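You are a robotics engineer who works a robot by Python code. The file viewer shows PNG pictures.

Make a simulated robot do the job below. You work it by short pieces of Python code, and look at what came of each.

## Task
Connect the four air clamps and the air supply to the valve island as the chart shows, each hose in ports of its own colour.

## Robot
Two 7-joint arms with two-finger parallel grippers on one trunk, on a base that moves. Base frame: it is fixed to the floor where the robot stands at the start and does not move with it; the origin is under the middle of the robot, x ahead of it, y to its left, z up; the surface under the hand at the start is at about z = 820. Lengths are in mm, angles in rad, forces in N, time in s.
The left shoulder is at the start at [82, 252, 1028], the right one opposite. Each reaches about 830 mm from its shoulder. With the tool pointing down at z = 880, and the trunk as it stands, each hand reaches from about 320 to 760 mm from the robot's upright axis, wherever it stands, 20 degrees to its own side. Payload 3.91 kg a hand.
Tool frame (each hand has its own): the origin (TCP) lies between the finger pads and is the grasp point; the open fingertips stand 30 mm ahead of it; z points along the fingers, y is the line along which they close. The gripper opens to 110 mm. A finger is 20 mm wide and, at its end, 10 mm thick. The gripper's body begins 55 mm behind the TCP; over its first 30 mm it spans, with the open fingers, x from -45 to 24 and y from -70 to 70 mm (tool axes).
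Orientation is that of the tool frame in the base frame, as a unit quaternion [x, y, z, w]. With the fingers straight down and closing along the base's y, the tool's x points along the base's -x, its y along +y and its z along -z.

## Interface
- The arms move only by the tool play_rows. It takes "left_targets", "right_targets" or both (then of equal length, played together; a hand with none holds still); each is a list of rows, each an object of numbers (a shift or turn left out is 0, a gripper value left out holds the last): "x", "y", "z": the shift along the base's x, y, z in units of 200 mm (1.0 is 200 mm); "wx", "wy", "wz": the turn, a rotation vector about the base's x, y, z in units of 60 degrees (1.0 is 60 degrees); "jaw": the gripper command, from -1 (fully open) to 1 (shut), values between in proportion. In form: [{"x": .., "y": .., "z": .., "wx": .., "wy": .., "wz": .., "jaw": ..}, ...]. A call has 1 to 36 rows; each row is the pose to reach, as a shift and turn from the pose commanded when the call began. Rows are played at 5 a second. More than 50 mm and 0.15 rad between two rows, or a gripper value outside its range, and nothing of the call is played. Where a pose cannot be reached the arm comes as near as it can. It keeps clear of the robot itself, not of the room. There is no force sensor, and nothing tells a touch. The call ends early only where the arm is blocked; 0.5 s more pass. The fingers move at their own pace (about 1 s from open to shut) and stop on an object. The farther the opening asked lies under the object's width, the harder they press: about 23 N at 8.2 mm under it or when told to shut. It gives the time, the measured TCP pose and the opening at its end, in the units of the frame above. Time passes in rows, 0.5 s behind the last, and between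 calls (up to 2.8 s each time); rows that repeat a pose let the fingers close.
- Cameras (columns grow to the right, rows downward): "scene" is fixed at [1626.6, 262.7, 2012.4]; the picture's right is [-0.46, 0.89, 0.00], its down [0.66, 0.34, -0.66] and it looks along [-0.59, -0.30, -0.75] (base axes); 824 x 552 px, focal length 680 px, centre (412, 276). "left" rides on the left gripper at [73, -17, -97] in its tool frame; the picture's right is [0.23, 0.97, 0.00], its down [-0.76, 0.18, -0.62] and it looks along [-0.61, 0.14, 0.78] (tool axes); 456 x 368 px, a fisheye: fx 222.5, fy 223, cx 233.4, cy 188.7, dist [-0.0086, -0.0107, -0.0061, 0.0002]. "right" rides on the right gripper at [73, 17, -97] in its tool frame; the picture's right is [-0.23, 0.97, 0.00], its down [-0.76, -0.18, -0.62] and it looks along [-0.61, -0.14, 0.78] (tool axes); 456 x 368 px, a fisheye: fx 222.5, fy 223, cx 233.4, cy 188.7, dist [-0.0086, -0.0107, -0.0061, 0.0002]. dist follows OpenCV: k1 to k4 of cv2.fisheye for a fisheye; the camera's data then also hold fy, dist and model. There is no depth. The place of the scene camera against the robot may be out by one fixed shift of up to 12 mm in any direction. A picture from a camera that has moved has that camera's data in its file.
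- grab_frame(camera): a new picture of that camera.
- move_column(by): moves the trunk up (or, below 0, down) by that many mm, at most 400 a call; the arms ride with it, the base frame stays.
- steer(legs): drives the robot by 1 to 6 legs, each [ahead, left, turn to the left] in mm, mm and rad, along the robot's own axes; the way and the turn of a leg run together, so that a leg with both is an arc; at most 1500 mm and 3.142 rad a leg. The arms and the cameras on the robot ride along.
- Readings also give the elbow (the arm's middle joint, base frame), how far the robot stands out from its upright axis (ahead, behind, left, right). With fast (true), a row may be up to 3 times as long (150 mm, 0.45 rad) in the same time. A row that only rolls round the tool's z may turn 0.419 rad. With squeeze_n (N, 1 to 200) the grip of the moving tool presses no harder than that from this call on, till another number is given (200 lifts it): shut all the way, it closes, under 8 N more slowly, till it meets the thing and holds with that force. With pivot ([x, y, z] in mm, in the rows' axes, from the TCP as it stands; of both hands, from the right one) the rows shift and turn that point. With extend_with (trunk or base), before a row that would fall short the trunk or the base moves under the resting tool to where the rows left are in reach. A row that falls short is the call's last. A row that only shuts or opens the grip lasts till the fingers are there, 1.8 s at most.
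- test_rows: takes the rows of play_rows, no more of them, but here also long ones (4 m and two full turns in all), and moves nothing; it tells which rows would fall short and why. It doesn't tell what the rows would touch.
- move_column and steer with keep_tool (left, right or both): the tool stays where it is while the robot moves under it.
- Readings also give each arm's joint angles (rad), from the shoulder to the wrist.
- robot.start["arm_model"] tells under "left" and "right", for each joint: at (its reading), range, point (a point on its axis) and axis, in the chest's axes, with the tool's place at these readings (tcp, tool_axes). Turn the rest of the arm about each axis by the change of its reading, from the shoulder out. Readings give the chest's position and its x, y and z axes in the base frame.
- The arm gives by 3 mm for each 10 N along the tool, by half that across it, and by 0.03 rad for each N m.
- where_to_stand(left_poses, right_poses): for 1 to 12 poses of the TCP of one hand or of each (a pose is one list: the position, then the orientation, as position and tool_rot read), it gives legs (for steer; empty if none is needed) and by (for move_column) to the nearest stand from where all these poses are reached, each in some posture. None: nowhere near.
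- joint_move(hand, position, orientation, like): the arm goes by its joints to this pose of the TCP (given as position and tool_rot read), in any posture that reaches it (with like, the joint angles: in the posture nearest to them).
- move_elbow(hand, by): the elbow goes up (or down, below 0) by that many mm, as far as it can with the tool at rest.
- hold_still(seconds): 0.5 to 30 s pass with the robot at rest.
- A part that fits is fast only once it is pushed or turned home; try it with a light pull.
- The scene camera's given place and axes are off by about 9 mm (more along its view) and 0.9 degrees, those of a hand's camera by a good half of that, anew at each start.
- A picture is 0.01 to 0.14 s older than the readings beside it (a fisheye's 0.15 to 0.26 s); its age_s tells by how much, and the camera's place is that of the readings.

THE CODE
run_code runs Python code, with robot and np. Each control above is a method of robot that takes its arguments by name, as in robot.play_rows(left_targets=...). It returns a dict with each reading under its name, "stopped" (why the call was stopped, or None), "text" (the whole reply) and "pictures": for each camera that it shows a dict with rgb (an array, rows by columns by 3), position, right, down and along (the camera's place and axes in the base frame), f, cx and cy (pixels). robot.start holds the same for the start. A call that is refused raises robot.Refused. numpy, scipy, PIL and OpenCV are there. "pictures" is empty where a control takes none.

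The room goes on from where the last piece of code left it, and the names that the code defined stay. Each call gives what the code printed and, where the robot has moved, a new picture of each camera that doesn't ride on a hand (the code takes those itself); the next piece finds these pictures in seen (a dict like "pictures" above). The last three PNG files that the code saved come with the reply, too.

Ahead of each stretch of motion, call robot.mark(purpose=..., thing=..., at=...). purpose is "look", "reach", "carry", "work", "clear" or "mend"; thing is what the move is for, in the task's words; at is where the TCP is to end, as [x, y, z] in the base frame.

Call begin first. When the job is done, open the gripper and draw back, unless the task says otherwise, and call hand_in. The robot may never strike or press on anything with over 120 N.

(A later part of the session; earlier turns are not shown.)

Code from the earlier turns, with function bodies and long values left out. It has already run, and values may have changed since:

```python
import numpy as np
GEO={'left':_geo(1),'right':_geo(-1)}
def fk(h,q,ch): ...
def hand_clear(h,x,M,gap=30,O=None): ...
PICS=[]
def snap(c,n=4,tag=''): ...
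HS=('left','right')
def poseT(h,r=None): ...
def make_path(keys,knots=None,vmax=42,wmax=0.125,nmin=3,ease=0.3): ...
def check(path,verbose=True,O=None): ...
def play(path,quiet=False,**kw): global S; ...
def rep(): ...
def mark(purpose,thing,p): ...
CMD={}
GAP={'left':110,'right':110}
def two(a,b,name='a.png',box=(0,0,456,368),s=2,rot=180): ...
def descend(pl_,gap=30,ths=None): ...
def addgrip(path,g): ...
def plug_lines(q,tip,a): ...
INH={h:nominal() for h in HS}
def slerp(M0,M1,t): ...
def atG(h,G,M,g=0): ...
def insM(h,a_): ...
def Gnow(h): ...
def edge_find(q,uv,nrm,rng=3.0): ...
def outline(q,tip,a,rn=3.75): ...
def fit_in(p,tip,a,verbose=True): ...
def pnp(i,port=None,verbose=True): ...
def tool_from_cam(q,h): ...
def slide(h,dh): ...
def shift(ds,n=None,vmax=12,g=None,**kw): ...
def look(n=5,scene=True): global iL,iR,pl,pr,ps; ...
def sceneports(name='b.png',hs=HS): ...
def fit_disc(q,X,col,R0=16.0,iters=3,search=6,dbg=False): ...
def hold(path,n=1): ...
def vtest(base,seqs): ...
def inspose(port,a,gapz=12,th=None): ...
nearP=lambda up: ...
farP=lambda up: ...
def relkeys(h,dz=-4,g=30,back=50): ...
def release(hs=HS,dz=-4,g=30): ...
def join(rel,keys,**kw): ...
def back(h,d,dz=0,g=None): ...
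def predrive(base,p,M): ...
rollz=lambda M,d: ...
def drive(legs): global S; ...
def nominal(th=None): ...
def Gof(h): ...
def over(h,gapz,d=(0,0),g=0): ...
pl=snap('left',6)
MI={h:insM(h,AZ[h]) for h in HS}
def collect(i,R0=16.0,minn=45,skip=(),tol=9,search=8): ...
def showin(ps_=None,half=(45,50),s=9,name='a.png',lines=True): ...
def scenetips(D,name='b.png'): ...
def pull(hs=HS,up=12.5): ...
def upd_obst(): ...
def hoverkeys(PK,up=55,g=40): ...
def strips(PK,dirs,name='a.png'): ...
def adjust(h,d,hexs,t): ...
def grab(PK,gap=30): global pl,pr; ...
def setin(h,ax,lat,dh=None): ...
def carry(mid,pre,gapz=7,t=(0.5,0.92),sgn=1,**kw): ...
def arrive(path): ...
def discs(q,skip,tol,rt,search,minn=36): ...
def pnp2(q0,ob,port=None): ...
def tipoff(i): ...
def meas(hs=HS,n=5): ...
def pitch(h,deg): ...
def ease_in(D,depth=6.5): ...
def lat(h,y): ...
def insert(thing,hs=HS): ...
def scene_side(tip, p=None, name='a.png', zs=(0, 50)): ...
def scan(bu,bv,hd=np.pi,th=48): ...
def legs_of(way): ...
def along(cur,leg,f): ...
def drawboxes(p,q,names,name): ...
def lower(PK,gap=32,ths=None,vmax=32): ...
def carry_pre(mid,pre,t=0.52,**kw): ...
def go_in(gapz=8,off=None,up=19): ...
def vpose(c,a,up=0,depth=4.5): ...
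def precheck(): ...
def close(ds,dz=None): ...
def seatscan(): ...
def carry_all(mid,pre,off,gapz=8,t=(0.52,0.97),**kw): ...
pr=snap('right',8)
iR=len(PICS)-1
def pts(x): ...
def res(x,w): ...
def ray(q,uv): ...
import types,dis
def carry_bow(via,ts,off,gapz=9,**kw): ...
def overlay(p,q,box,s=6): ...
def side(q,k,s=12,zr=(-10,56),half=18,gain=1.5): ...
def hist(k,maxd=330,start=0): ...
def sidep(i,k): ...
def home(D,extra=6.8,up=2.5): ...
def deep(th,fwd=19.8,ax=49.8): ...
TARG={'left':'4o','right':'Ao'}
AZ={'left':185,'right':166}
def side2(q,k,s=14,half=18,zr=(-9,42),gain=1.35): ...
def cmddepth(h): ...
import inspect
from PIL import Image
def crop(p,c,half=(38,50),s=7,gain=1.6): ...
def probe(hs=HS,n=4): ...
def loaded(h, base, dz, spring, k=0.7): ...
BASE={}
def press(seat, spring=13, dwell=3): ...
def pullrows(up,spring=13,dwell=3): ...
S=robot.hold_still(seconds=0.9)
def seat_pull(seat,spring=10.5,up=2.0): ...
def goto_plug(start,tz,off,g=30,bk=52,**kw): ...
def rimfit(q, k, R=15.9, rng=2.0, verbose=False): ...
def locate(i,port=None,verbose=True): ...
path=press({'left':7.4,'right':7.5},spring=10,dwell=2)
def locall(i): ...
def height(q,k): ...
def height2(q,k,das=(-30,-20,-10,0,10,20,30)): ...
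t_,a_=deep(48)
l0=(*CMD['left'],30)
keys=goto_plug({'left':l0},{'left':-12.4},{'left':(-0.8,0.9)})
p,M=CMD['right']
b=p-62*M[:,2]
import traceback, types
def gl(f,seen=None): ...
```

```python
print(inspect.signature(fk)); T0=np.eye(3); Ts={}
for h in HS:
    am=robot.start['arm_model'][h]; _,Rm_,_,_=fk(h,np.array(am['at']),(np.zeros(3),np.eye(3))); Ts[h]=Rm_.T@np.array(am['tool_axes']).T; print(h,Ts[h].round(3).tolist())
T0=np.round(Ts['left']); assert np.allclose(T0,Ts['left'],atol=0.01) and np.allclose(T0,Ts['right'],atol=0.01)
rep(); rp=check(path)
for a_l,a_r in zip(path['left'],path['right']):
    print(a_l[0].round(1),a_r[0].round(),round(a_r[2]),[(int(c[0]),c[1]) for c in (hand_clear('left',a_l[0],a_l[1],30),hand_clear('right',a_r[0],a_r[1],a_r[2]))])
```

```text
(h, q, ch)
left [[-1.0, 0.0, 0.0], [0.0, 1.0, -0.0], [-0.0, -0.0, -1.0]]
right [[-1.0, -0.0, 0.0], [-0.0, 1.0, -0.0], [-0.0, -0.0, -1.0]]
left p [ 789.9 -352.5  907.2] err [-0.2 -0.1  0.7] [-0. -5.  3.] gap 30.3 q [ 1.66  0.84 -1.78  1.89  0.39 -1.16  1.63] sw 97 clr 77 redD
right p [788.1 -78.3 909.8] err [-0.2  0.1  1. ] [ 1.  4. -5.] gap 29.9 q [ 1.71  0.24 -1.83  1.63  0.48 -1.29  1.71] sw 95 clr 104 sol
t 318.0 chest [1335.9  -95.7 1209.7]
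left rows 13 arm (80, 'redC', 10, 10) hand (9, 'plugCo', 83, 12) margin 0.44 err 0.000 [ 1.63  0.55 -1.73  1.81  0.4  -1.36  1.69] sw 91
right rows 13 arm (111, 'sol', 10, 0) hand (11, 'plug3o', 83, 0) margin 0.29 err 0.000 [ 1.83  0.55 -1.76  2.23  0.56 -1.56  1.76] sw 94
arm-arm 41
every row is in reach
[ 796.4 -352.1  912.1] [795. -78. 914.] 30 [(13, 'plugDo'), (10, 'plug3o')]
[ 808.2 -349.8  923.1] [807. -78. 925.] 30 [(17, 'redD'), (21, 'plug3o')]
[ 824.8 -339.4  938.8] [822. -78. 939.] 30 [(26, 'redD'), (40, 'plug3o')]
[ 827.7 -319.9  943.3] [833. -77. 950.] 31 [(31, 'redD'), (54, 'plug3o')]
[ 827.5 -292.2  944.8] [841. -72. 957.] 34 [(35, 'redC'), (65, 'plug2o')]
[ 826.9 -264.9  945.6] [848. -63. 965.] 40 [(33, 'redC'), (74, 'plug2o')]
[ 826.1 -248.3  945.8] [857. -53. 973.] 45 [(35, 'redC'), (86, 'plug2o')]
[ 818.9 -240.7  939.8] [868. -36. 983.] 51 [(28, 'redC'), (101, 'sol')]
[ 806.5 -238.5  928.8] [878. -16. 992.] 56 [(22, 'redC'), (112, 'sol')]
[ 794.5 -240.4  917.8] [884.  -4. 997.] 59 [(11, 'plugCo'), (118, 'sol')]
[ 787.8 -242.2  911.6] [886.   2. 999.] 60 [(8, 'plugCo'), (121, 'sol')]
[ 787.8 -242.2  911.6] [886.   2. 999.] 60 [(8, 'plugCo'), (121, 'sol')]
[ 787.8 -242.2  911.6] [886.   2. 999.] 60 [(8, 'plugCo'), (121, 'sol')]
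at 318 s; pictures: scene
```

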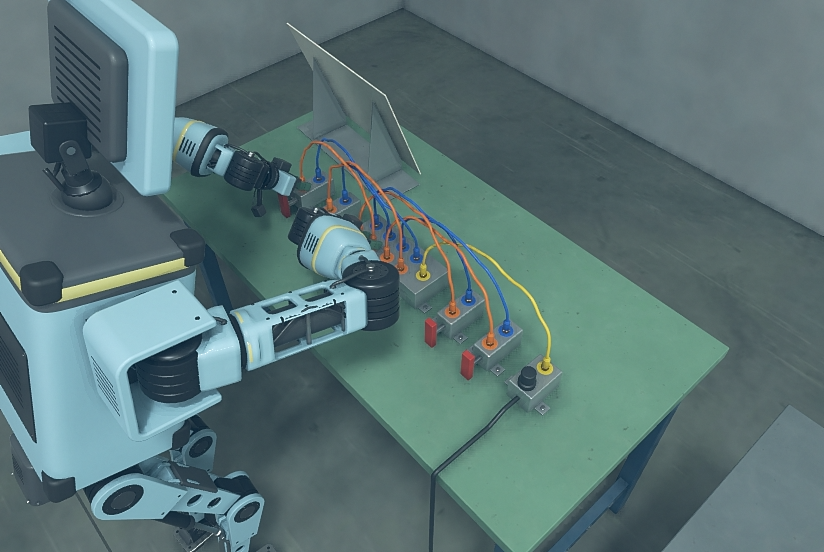

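```python
p,M=CMD['right']; bb=p-62*M[:,2]
keys['right']=[(p-34*M[:,2],M,30),(bb+[4,14,4],M,32),(bb+[30,72,28],M,50),(bb+[46,102,42],M,58),(bb+[52,112,48],M,60)]
path=hold(make_path(keys,vmax=30,ease=0.25),2); rp=check(path)
for a_l,a_r in zip(path['left'],path['right']):
    print(a_l[0].round(1),a_r[0].round(),round(a_r[2]),[(int(c[0]),c[1]) for c in (hand_clear('left',a_l[0],a_l[1],30),hand_clear('right',a_r[0],a_r[1],a_r[2]))])
print(rp if not isinstance(rp,dict) else list(rp))
```

```text
left rows 14 arm (80, 'redC', 10, 11) hand (9, 'plugCo', 83, 13) margin 0.44 err 0.000 [ 1.63  0.55 -1.73  1.81  0.4  -1.36  1.69] sw 91
right rows 14 arm (110, 'sol', 10, 0) hand (10, 'plug3o', 83, 0) margin 0.24 err 0.000 [ 1.84  0.66 -1.78  2.27  0.54 -1.51  1.73] sw 94
arm-arm 88
every row is in reach
[ 795.3 -352.2  911.2] [794. -78. 914.] 30 [(12, 'plugDo'), (10, 'plug3o')]
[ 805.  -350.6  920. ] [805. -78. 924.] 30 [(18, 'redD'), (19, 'plug3o')]
[ 817.4 -346.   931.7] [821. -77. 938.] 30 [(20, 'redD'), (38, 'plug3o')]
[ 827.4 -335.2  941.4] [836. -67. 952.] 32 [(29, 'redD'), (57, 'plug3o')]
[ 827.7 -317.6  943.5] [845. -55. 961.] 34 [(31, 'redD'), (69, 'plug2o')]
[ 827.4 -291.2  944.8] [852. -40. 967.] 39 [(35, 'redC'), (79, 'plug3o')]
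[ 826.9 -264.9  945.6] [857. -23. 972.] 45 [(33, 'redC'), (86, 'plug1o')]
[ 826.1 -248.4  945.8] [865.  -6. 979.] 50 [(34, 'redC'), (96, 'sol')]
[ 817.7 -240.3  938.7] [875.  14. 988.] 56 [(27, 'redC'), (107, 'sol')]
[ 804.6 -238.6  927.1] [882.  27. 995.] 59 [(22, 'plugCo'), (116, 'sol')]
[ 793.7 -240.4  917.1] [885.  32. 998.] 60 [(10, 'plugCo'), (119, 'sol')]
[ 787.8 -242.2  911.6] [886.  34. 999.] 60 [(8, 'plugCo'), (121, 'sol')]
[ 787.8 -242.2  911.6] [886.  34. 999.] 60 [(8, 'plugCo'), (121, 'sol')]
[ 787.8 -242.2  911.6] [886.  34. 999.] 60 [(8, 'plugCo'), (121, 'sol')]
['left', 'right']
at 318 s; pictures: scene
```

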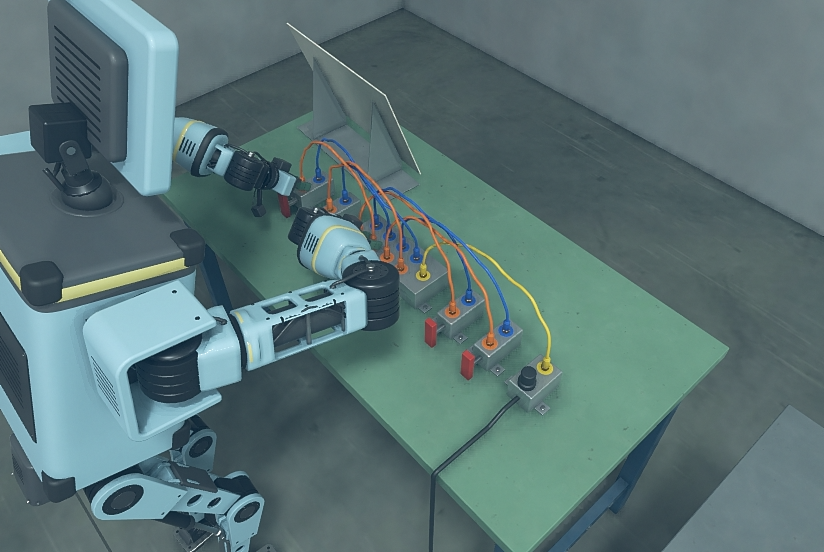

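```python
mark('mend','orange hose plug at clamp C',path['left'][-1][0])
play(path); D=probe(('left',)); showin((pl,)); two(pl,pr,'c.png')
q_,ob_=locall(iL); print(list(ob_),'Co',height2(q_,'Co'),'Do',height2(q_,'Do'),'3o',height2(q_,'3o'),'4o',height2(q_,'4o'))
```

```text
["left joints allow a turn about the tool's z of: [5.236, -2.618]", "right joints allow a turn about the tool's z of: [2.793, -5.411]"]
left p [ 787.8 -241.7  913. ] err [-0.   0.5  1.4] [ 3. -4.  1.] gap 30.3 q [ 1.66  0.55 -1.75  1.81  0.43 -1.35  1.7 ] sw 92 clr 82 redC
right p [887.2  34.3 998.3] err [ 1.1  0.7 -0.2] [-1.  4. -4.] gap 59.9 q [ 1.86  0.65 -1.79  2.28  0.54 -1.52  1.74] sw 95 clr 231 sol
t 320.8 chest [1336.4  -96.1 1209.6]
left Co t 320.8 cmd z 911.6 read [-0.   0.5  1.4] cam [-0.1  0.1  1.1] pnp [ 1.7 -0.2 -0.4] tip [  1.23   0.77 -12.95] tilt [0.004 0.003] [0.004 0.004] gap 30.3
['Do', 'Co', '4o', '3o'] Co [0.4  0.5  0.7  0.85 0.45 0.5  0.65] Do [-0.2   0.    0.15  0.1  -0.35 -0.5  -0.4 ] 3o [0.55 0.55 0.5  0.6  0.45 0.6  0.65] 4o [ 0.15  0.2   0.15 -0.1   0.05  0.05 -0.05]
at 321 s; pictures: scene, a.png, c.png
```

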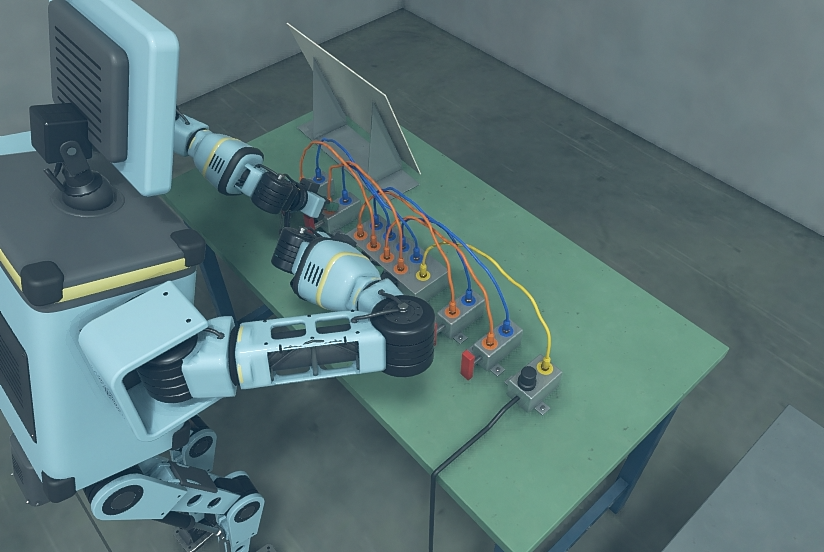

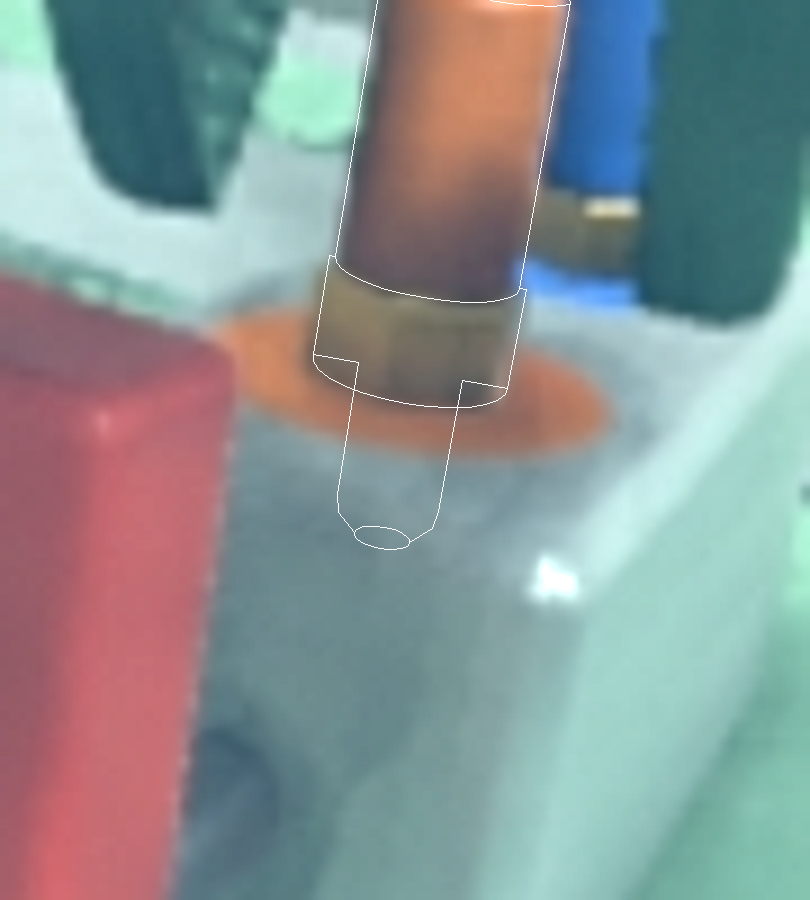

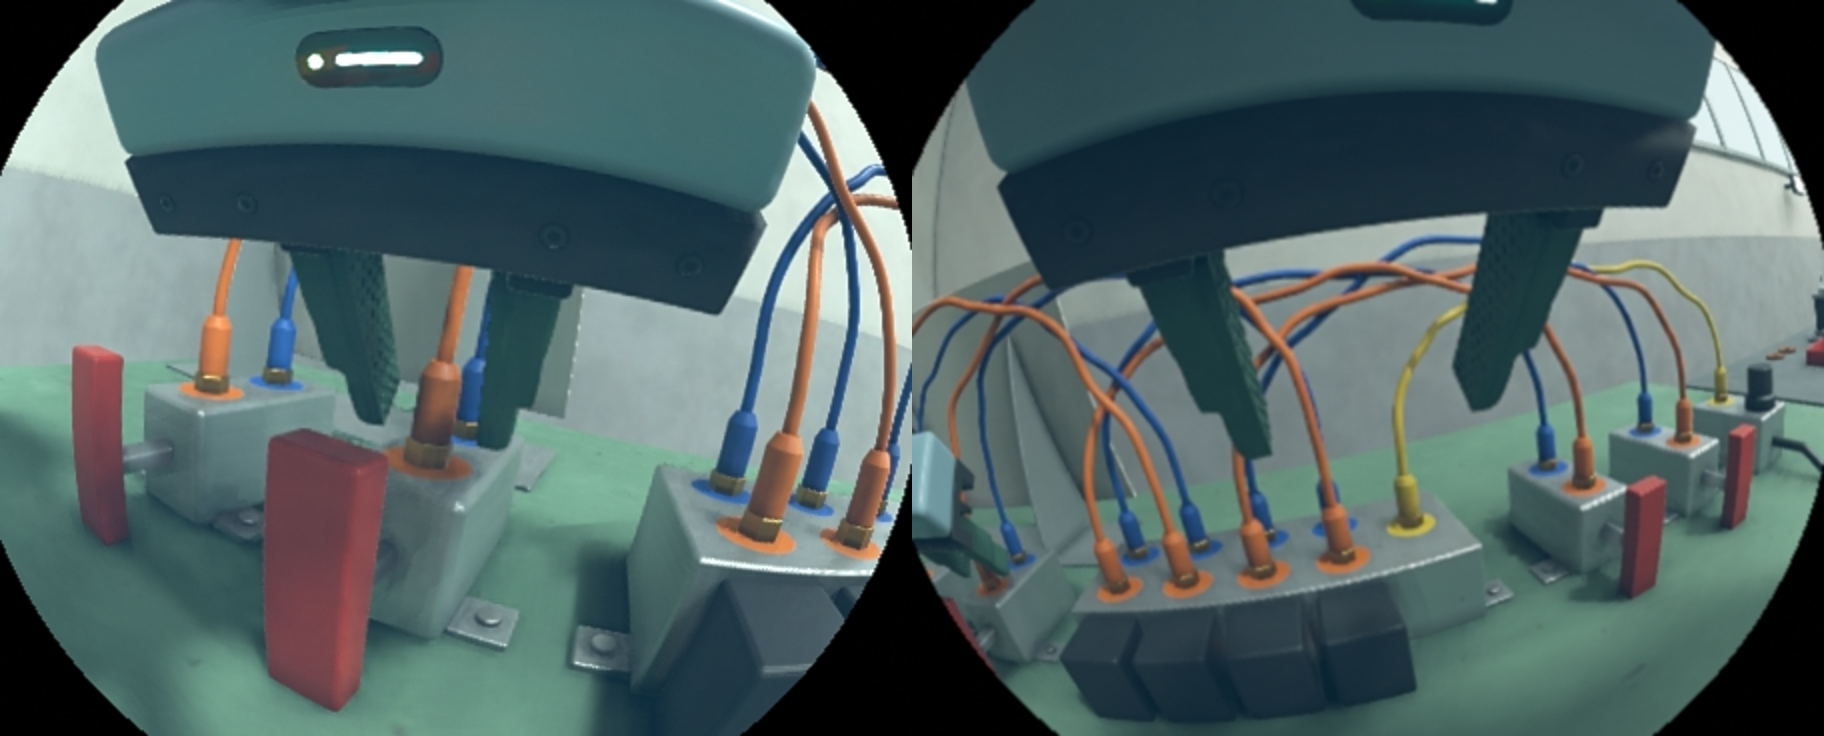

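```python
h='left'; BASE[h]=(CMD[h][0]+[-0.2,-0.4,-0.6],CMD[h][1]); b0=BASE[h]
path={h:[(b0[0],b0[1],30),(b0[0],b0[1],0)]+[loaded(h,b0,-s,s) for s in (0,4,9,13,15,15,15)]}
mark('work','orange hose plug at clamp C',b0[0])
play(path,quiet=True); D=probe(('left',)); showin((pl,))
q_,ob_=locall(iL); print(list(ob_),'Co',height2(q_,'Co'),'Do',height2(q_,'Do'),'3o',height2(q_,'3o'),'4o',height2(q_,'4o')); rimfit(q_,'Co')
Image.fromarray(np.hstack([side2(q_,k,s=13,half=14) for k in ('Do','Co','4o','3o')])).save('b.png')
```

```text
["left joints allow a turn about the tool's z of: [5.236, -2.618]"]
left Co t 322.9 cmd z 896.0 read [ 2.6  0.1 14.4] cam [ 3.4 -0.1 15.2] pnp [ 5.   0.3 13.6] tip [  0.43   0.27 -14.42] tilt [-0.003  0.   ] [-0.004  0.001] gap 12.9
['Do', 'Co', '4o', '3o'] Co [ 0.5   0.75  0.2   0.4   0.55  0.45 -1.9 ] Do [-0.3  -0.2   0.    0.2   0.35  0.35  0.15] 3o [0.4  0.35 0.55 0.55 0.55 0.4  0.6 ] 4o [ 0.2   0.25  0.05  0.05  0.    0.05 -0.15]
Co n 39 centre off [-0.63 -0.16] r 15.96 sd 0.29
at 323 s; pictures: scene, a.png, b.png
```

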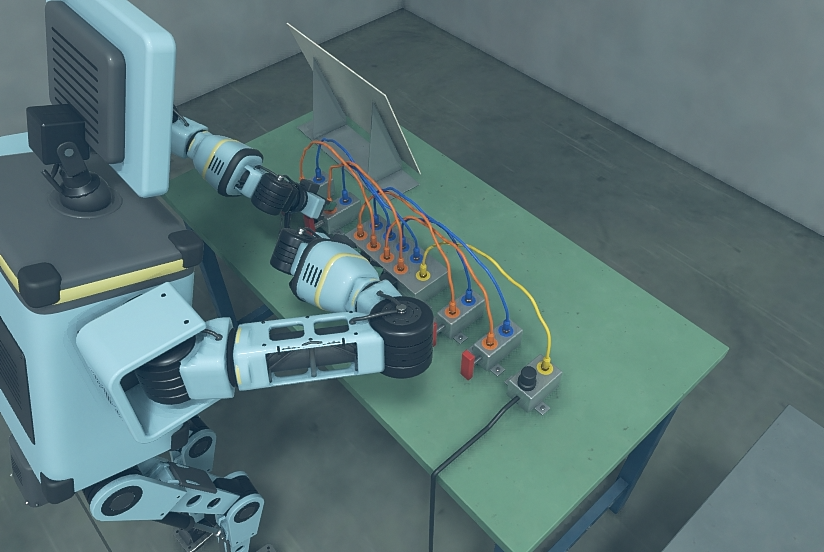

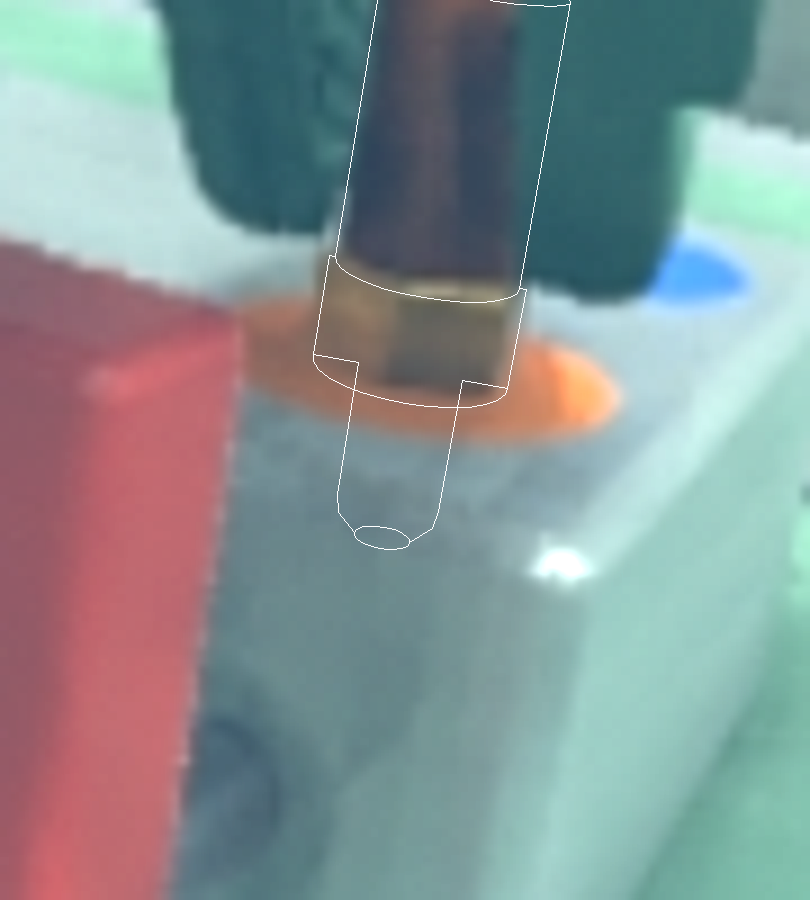

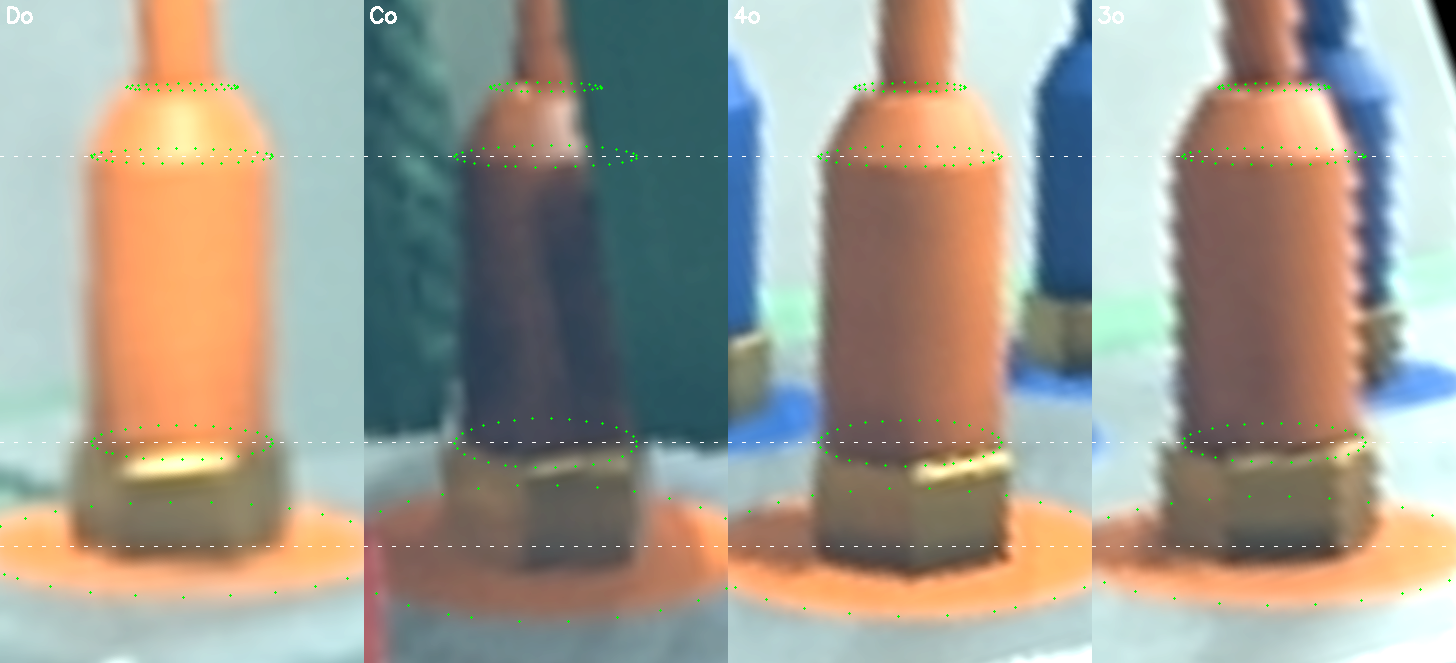

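```python
mark('work','orange hose plug at clamp C',b0[0]+[0,0,5.7])
play(pullrows({'left':5.7},spring=15,dwell=5),quiet=True); D=probe(('left',))
q_,ob_=locall(iL); print(list(ob_),'Co',height2(q_,'Co'),'4o',height2(q_,'4o')); rimfit(q_,'Co')
Image.fromarray(np.hstack([side2(q_,k,s=13,half=14) for k in ('Do','Co','4o','3o')])).save('b.png')
```

```text
["left joints allow a turn about the tool's z of: [5.236, -2.618]"]
left Co t 325.1 cmd z 916.7 read [-1.4  0.4  1.6] cam [-1.1 -0.1  1.8] pnp [0.8 0.3 0.5] tip [ 0.46  1.18 -6.58] tilt [-0.016  0.001] [-0.016  0.001] gap 12.9
['Do', 'Co', '4o'] Co [-0.15  0.65  1.8   1.2  -1.35  3.25  3.1 ] 4o [ 0.25  0.2   0.1   0.1  -0.05  0.05  0.1 ]
Co n 48 centre off [-0.47  0.08] r 15.74 sd 0.23
at 325 s; pictures: scene, b.png
```

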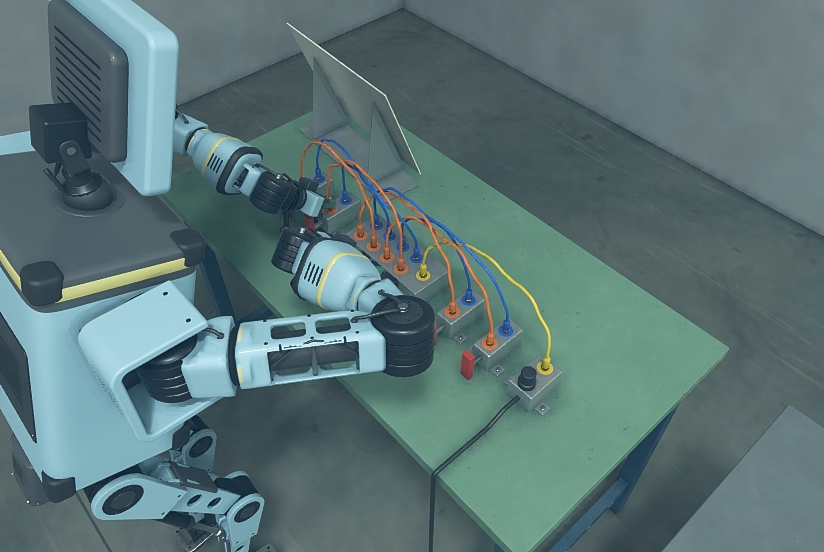

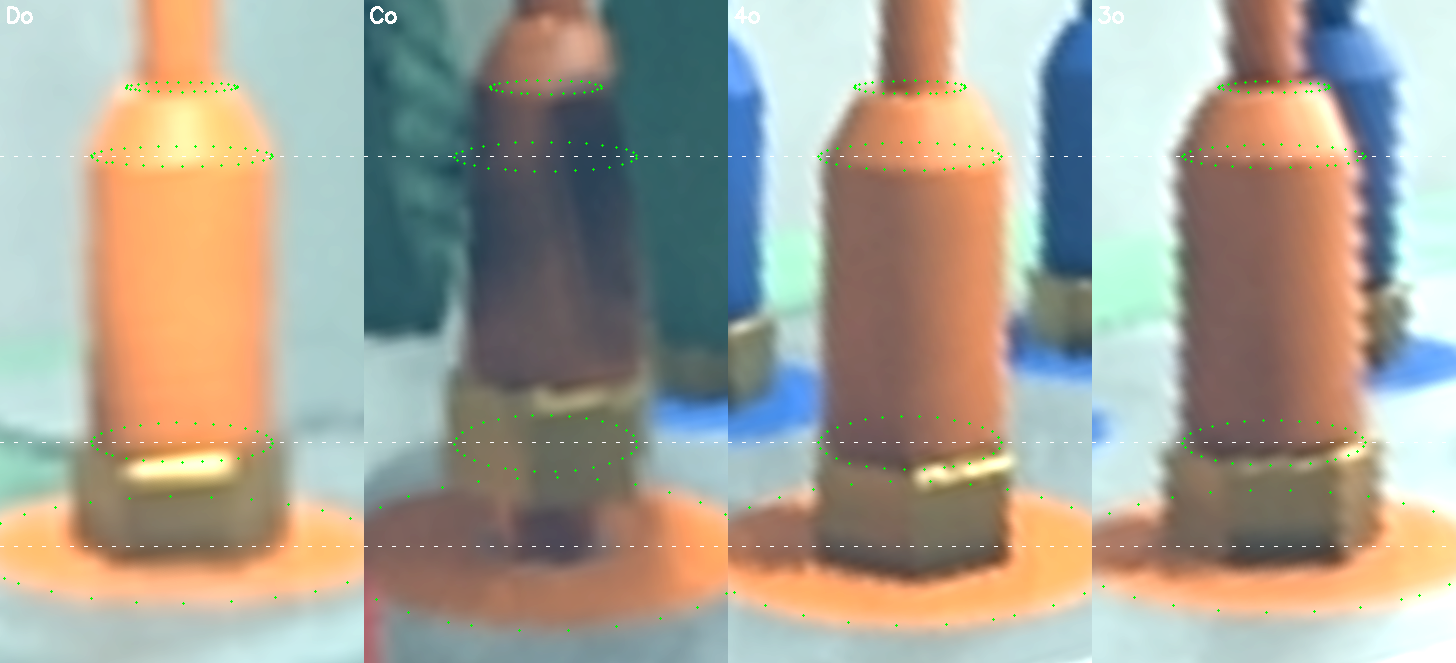

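```python
BASE['left']=b0=(b0[0]+[0,-0.5,0],b0[1])
mark('mend','orange hose plug at clamp C',b0[0]+[0,0,6])
path={'left':[loaded('left',b0,u,s) for u,s in ((9.5,-2),(13.5,0),(16.5,0),(16.5,0),(14,0),(11,0),(8,0),(5.8,0),(5.8,0))]}
play(path,quiet=True); D=probe(('left',)); showin((pl,))
```

```text
["left joints allow a turn about the tool's z of: [5.236, -2.618]"]
left Co t 327.1 cmd z 916.8 read [0.2 1.4 3.7] cam [0.5 0.7 3.2] pnp [2.  0.2 1.5] tip [ 0.63  0.57 -5.52] tilt [-0.01   0.005] [-0.011  0.006] gap 12.8
at 327 s; pictures: scene, a.png
```

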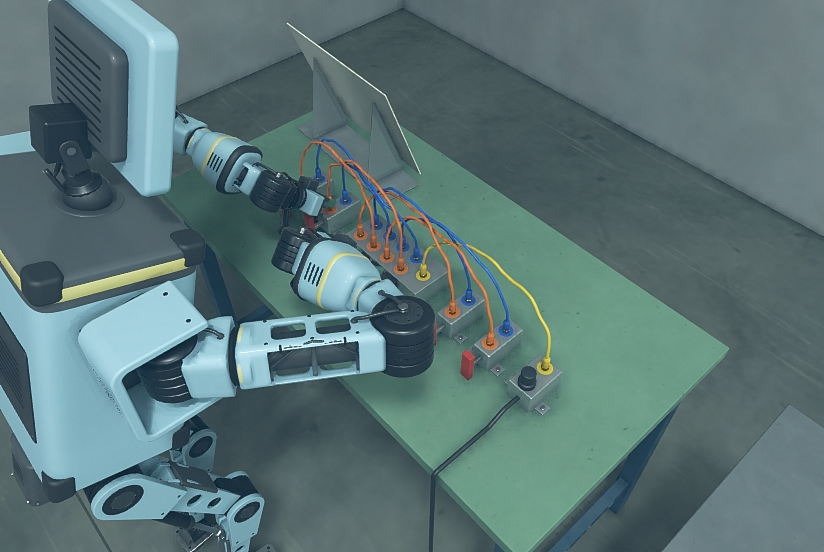

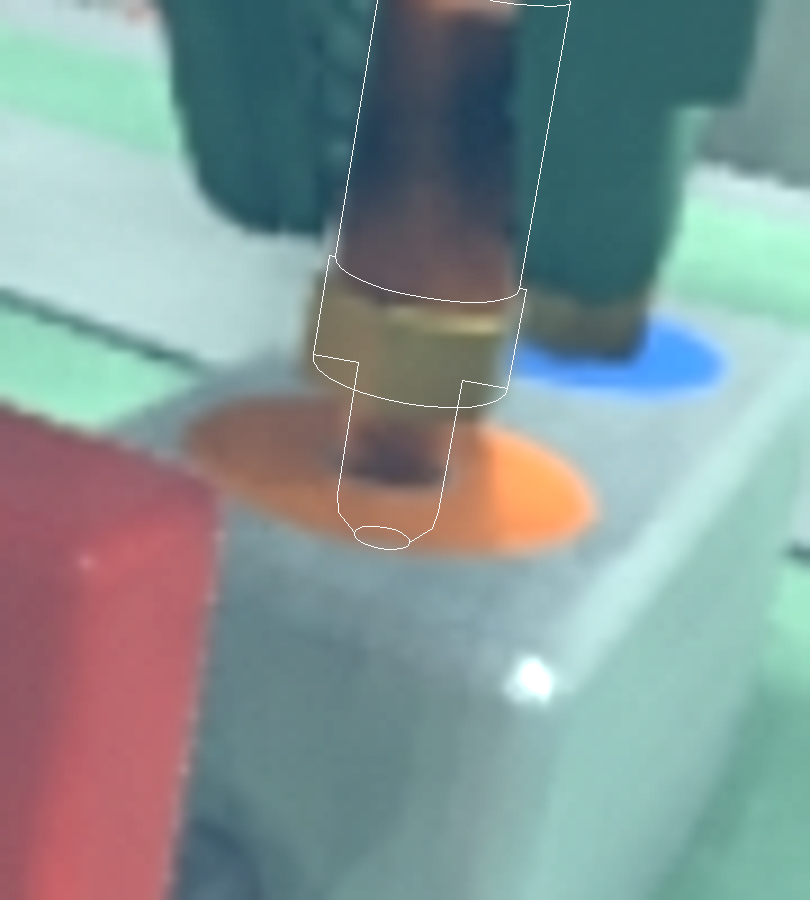

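```python
path=press({'left':6.0},spring=12,dwell=3)
mark('work','orange hose plug at clamp C',BASE['left'][0])
play(path,quiet=True); D=probe(('left',)); showin((pl,))
q_,ob_=locall(iL); print(list(ob_),'Co',height2(q_,'Co'),'4o',height2(q_,'4o'),'3o',height2(q_,'3o')); rimfit(q_,'Co')
Image.fromarray(np.hstack([side2(q_,k,s=13,half=14) for k in ('Do','Co','4o','3o')])).save('b.png')
```

```text
["left joints allow a turn about the tool's z of: [5.236, -2.618]"]
left Co t 328.6 cmd z 898.8 read [ 2.   0.2 13.5] cam [ 2.4  0.8 14.3] pnp [ 4.4  0.7 12.6] tip [  0.46   0.53 -12.55] tilt [-0.006  0.006] [-0.006  0.006] gap 12.8
['4b', 'Do', 'Co', '4o', '3o'] Co [0.55 0.25 0.3  0.55 0.75 0.75 0.2 ] 4o [0.35 0.3  0.25 0.   0.15 0.2  0.  ] 3o [0.55 0.55 0.55 0.6  0.7  0.6  0.7 ]
Co n 43 centre off [-0.61 -0.15] r 15.77 sd 0.36
at 329 s; pictures: scene, a.png, b.png
```

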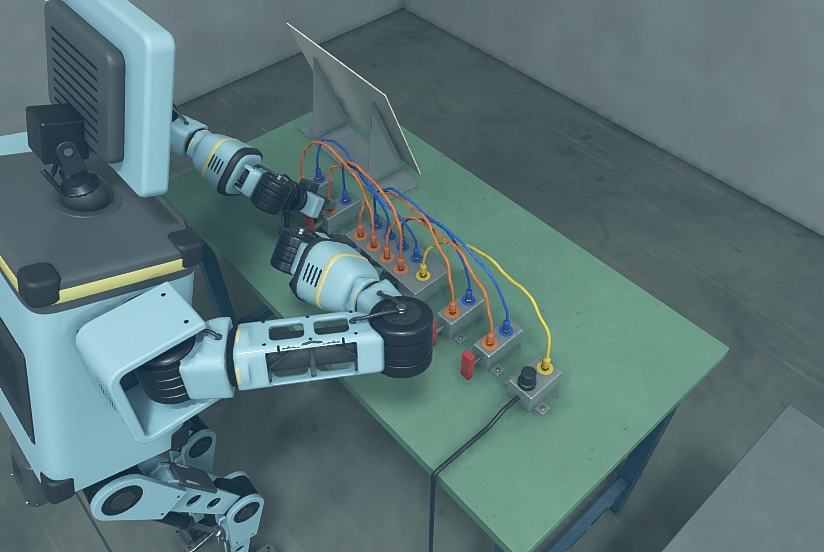

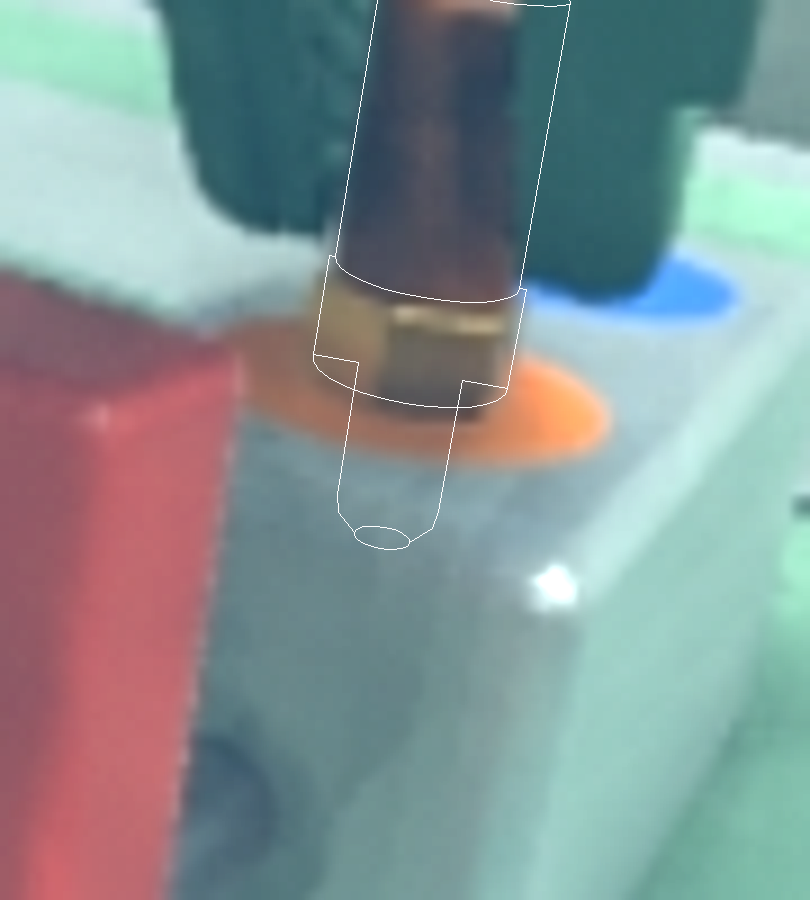

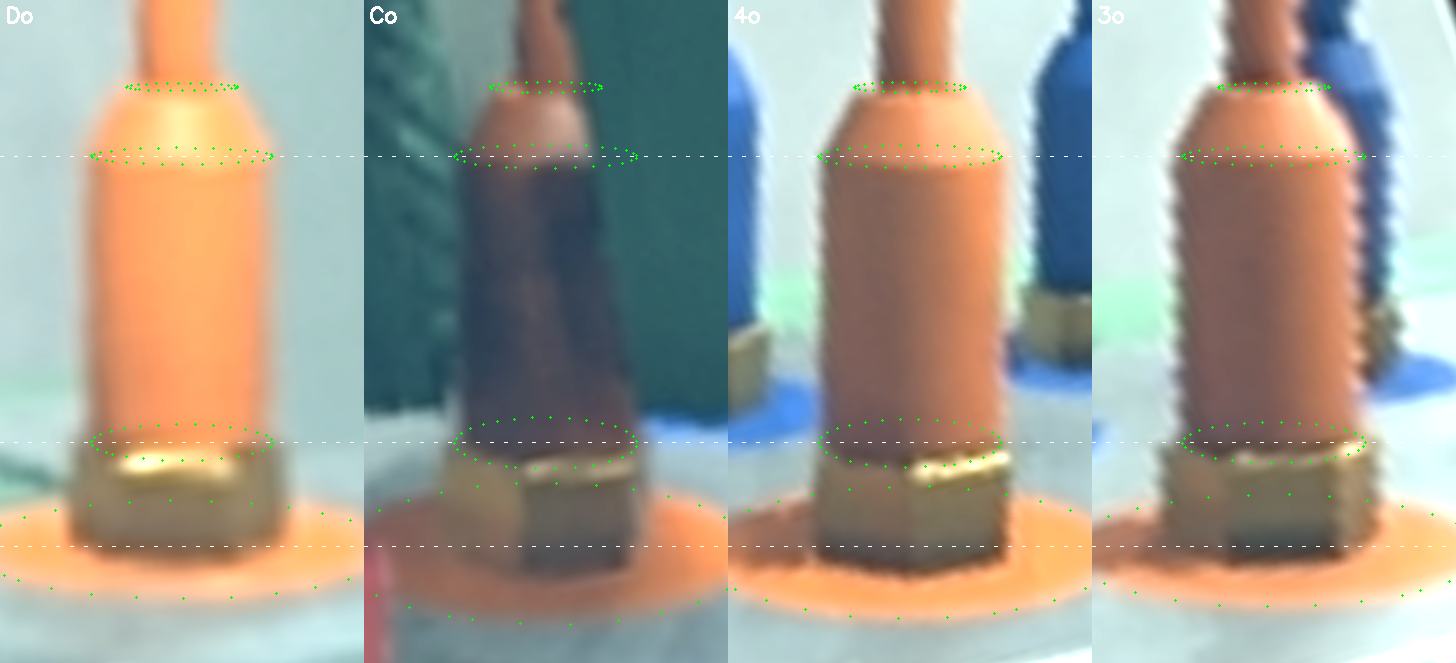

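```python
mark('work','orange hose plug at clamp C',BASE['left'][0]+[0,0,1.8])
play(pullrows({'left':1.8},spring=12,dwell=3),quiet=True); D=probe(('left',))
q_,ob_=locall(iL); print(list(ob_),'Co',height2(q_,'Co'),'4o',height2(q_,'4o')); rimfit(q_,'Co')
Image.fromarray(np.hstack([side2(q_,k,s=13,half=14) for k in ('Do','Co','4o','3o')])).save('b.png')
```

```text
["left joints allow a turn about the tool's z of: [5.236, -2.618]"]
left Co t 330.1 cmd z 912.6 read [-1.2 -0.7 -0.2] cam [-0.8 -0.3  0.6] pnp [ 1.3 -0.2 -1.1] tip [  0.56   0.42 -12.47] tilt [-0.006  0.007] [-0.005  0.007] gap 12.8
['4b', 'Do', 'Co', '4o', '3o'] Co [0.65 0.3  0.45 0.75 0.9  0.55 0.15] 4o [0.45 0.3  0.25 0.15 0.25 0.2  0.15]
Co n 43 centre off [-0.68 -0.3 ] r 15.86 sd 0.34
at 330 s; pictures: scene, b.png
```

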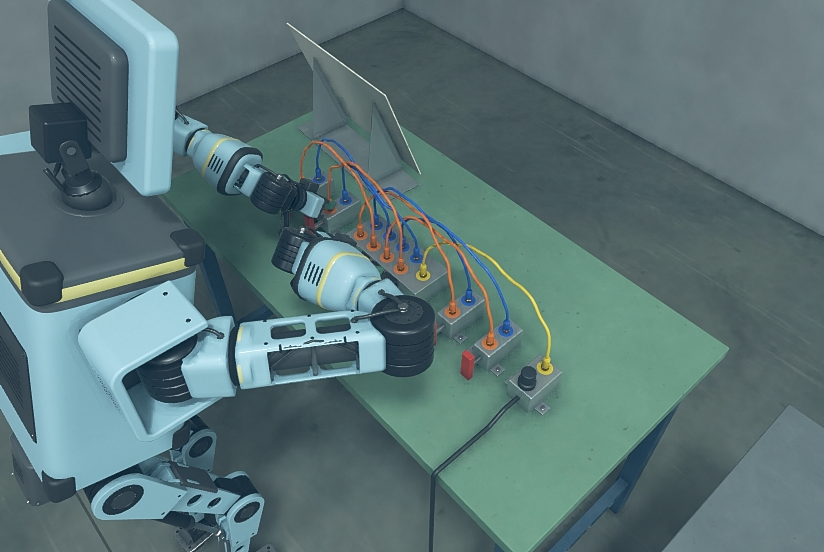

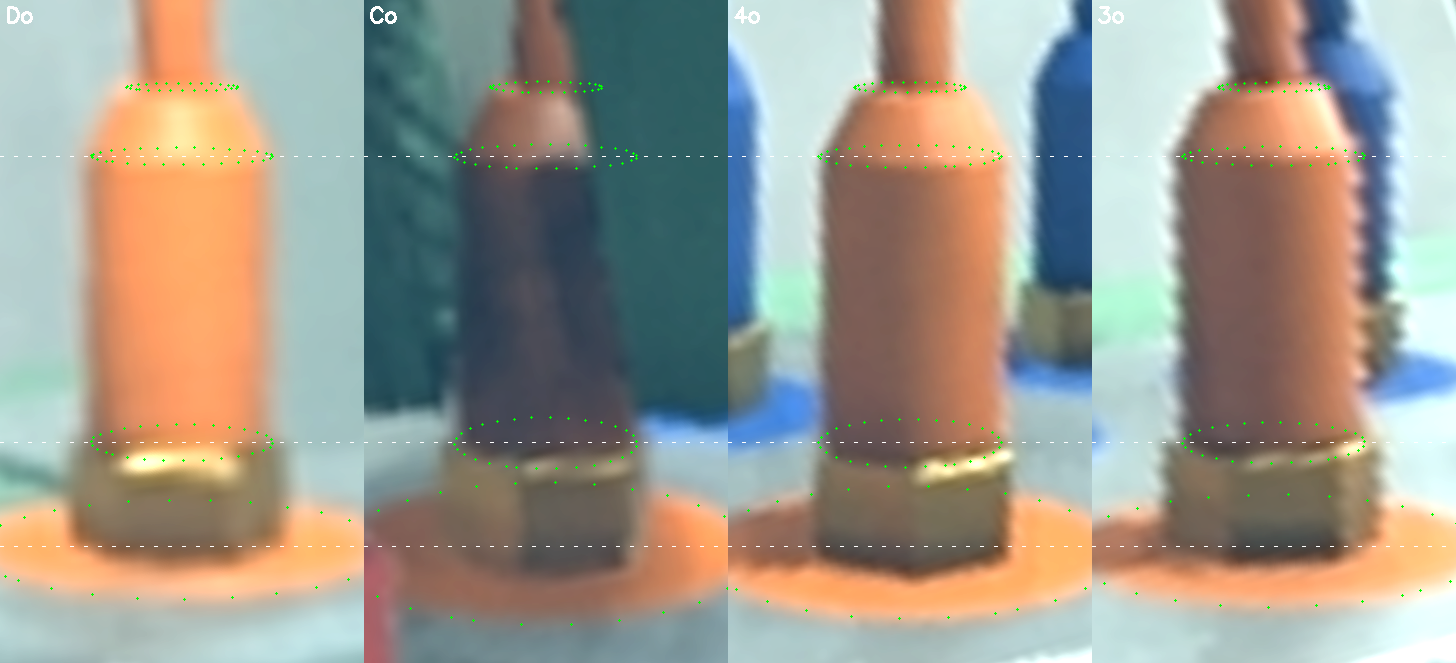

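```python
nl=loaded('left',BASE['left'],-2.5,2.5); r0=(*CMD['right'],GAP['right'])
rel={'left':[nl,nl,(nl[0],nl[1],30)],'right':[r0]*3}
t_,a_=deep(48); INH['right']=(t_+0.6*a_,a_); TARG['right']='3o'; AZ['right']=180; MI['right']=insM('right',180)
pt,Mt,_=over('right',-13.15,(-2.4,1.4),30); p,M=nl[:2]; bb=p-62*M[:,2]; pr0=CMD['right'][0]; bt=pt-56*Mt[:,2]
keys={'left':[(p-34*M[:,2],M,30),(bb+[4,-14,4],M,32),(bb+[30,-72,28],M,50),(bb+[46,-102,42],M,58),(bb+[52,-112,48],M,60)],
      'right':[(pr0+0.12*(bt-pr0),Mt,56),(pr0+0.42*(bt-pr0),Mt,46),(bt+[3,8,3],Mt,32),(pt-28*Mt[:,2],Mt,30),(pt,Mt,30)]}
path=hold(join(rel,keys,vmax=30,ease=0.25),2); rp=check(path)
for a_l,a_r in zip(path['left'],path['right']):
    print(a_l[0].round(1),a_r[0].round(),round(a_r[2]),[(int(c[0]),c[1]) for c in (hand_clear('left',a_l[0],a_l[1],max(30,a_l[2])),hand_clear('right',a_r[0],a_r[1],a_r[2]))])
```

```text
left rows 15 arm (77, 'redC', 10, 0) hand (3, 'plugCo', 83, 0) margin 0.17 err 0.000 [ 1.76  1.01 -1.7   2.34  0.5  -1.46  1.64] sw 93
right rows 15 arm (104, 'sol', 10, 12) hand (10, 'plug3o', 83, 14) margin 0.24 err 0.000 [ 1.69  0.25 -1.8   1.63  0.46 -1.3   1.68] sw 93
arm-arm 76
every row is in reach
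[ 787.  -243.3  908.3] [886.  34. 999.] 60 [(9, 'plugCo'), (121, 'sol')]
[ 787.  -243.3  908.3] [886.  34. 999.] 60 [(9, 'plugCo'), (121, 'sol')]
[ 787.  -243.3  908.3] [886.  34. 999.] 60 [(9, 'plugCo'), (121, 'sol')]
[ 793.9 -241.   914.7] [885.  31. 997.] 59 [(10, 'plugCo'), (119, 'sol')]
[ 807.8 -239.   927.5] [881.  23. 994.] 57 [(21, 'redC'), (115, 'sol')]
[ 824.5 -242.   943.1] [872.   6. 986.] 52 [(31, 'redC'), (104, 'sol')]
[ 838.2 -251.2  955.9] [860. -17. 976.] 45 [(44, 'redC'), (91, 'plug1o')]
[ 848.1 -269.8  965.1] [850. -41. 967.] 39 [(53, 'redC'), (77, 'plug3o')]
[ 856.8 -294.5  973.2] [839. -63. 958.] 34 [(62, 'redC'), (63, 'plug2o')]
[ 867.3 -317.3  982.5] [825. -74. 945.] 31 [(76, 'redD'), (45, 'plug3o')]
[ 878.2 -337.3  992. ] [808. -78. 930.] 30 [(90, 'redD'), (24, 'plug3o')]
[ 882.8 -345.2  996.5] [794. -78. 917.] 30 [(97, 'redD'), (10, 'plug3o')]
[ 884.2 -347.3  998. ] [787. -78. 911.] 30 [(98, 'redD'), (9, 'plug3o')]
[ 884.2 -347.3  998. ] [787. -78. 911.] 30 [(98, 'redD'), (9, 'plug3o')]
[ 884.2 -347.3  998. ] [787. -78. 911.] 30 [(98, 'redD'), (9, 'plug3o')]
at 330 s; pictures: scene
```

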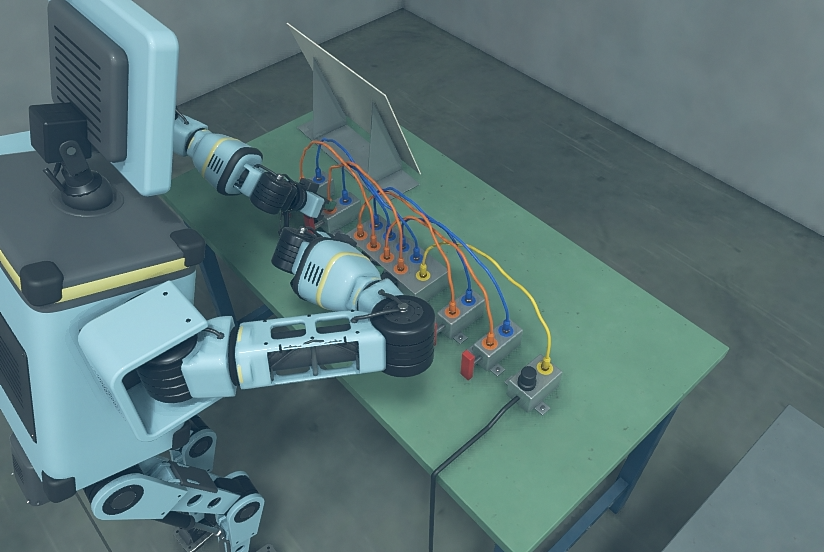

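```python
mark('clear','orange hose plug at clamp C',nl[0])
play({'left':path['left'][:3]},quiet=True)
pc=snap('left',5); q_,ob_=locall(len(PICS)-1); print(S['left_finger_gap'],'Co',height2(q_,'Co'),'4o',height2(q_,'4o'))
mark('work','orange hose plug at valve 3',pt)
play({h:path[h][3:] for h in HS}); D=probe(('right',)); showin((pr,)); two(pl,pr,'c.png')
q_,ob_=locall(iR); print(list(ob_)); 
for k in ('Co','4o','3o','2o','1o'): print(k,np.median(height2(q_,k)).round(2),height2(q_,k))
```

```text
["left joints allow a turn about the tool's z of: [5.236, -2.618]"]
Traceback (most recent call last):
  File "code213", line 3, in <module>
    pc=snap('left',5); q_,ob_=locall(len(PICS)-1); print(S['left_finger_gap'],'Co',height2(q_,'Co'),'4o',height2(q_,'4o'))
                                                                                   ~~~~~~~^^^^^^^^^
  File "code200", line 2, in height2
    c=PORT[k]; r_=q['position']-c; a0=np.arctan2(r_[1],r_[0]); zz=np.arange(25,35.01,0.05); est=[]
                  ~^^^^^^^^^^^^
TypeError: 'NoneType' object is not subscriptable
at 331 s; pictures: scene
```

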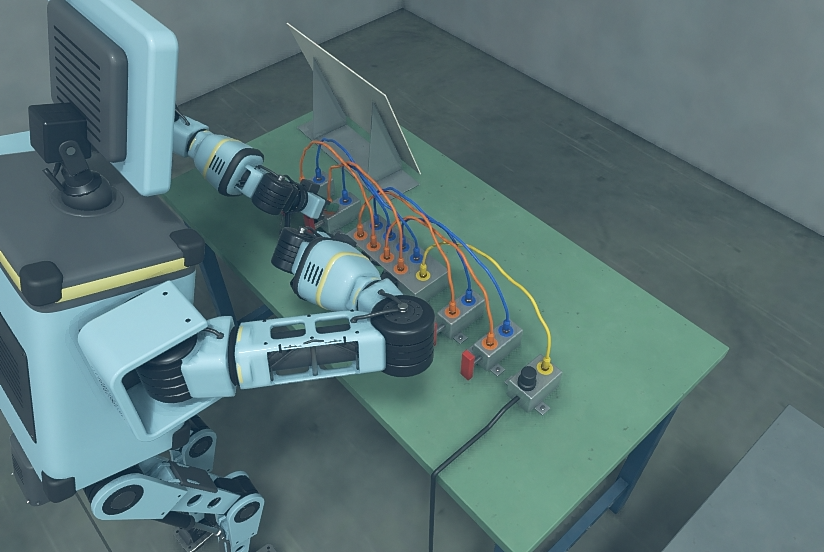

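```python
print(S['left_finger_gap']); q_=locate(len(PICS)-1,'Co'); print(height2(q_,'Co'),height2(q_,'4o')); rimfit(q_,'Co')
Image.fromarray(np.hstack([side2(q_,k,s=13,half=14) for k in ('Do','Co','4o','3o')])).save('b.png')
```

```text
29.6
 pnp ['Do', 'Co', '4o'] [ 1.02 -2.64 -0.47] [ 2.9 -0.7  1.5] res 0.18
[0.15 0.25 0.45 0.35 0.05 0.2  0.3 ] [0.1  0.15 0.15 0.15 0.   0.   0.1 ]
Co n 37 centre off [-0.27 -0.25] r 15.85 sd 0.30
at 331 s; pictures: b.png
```

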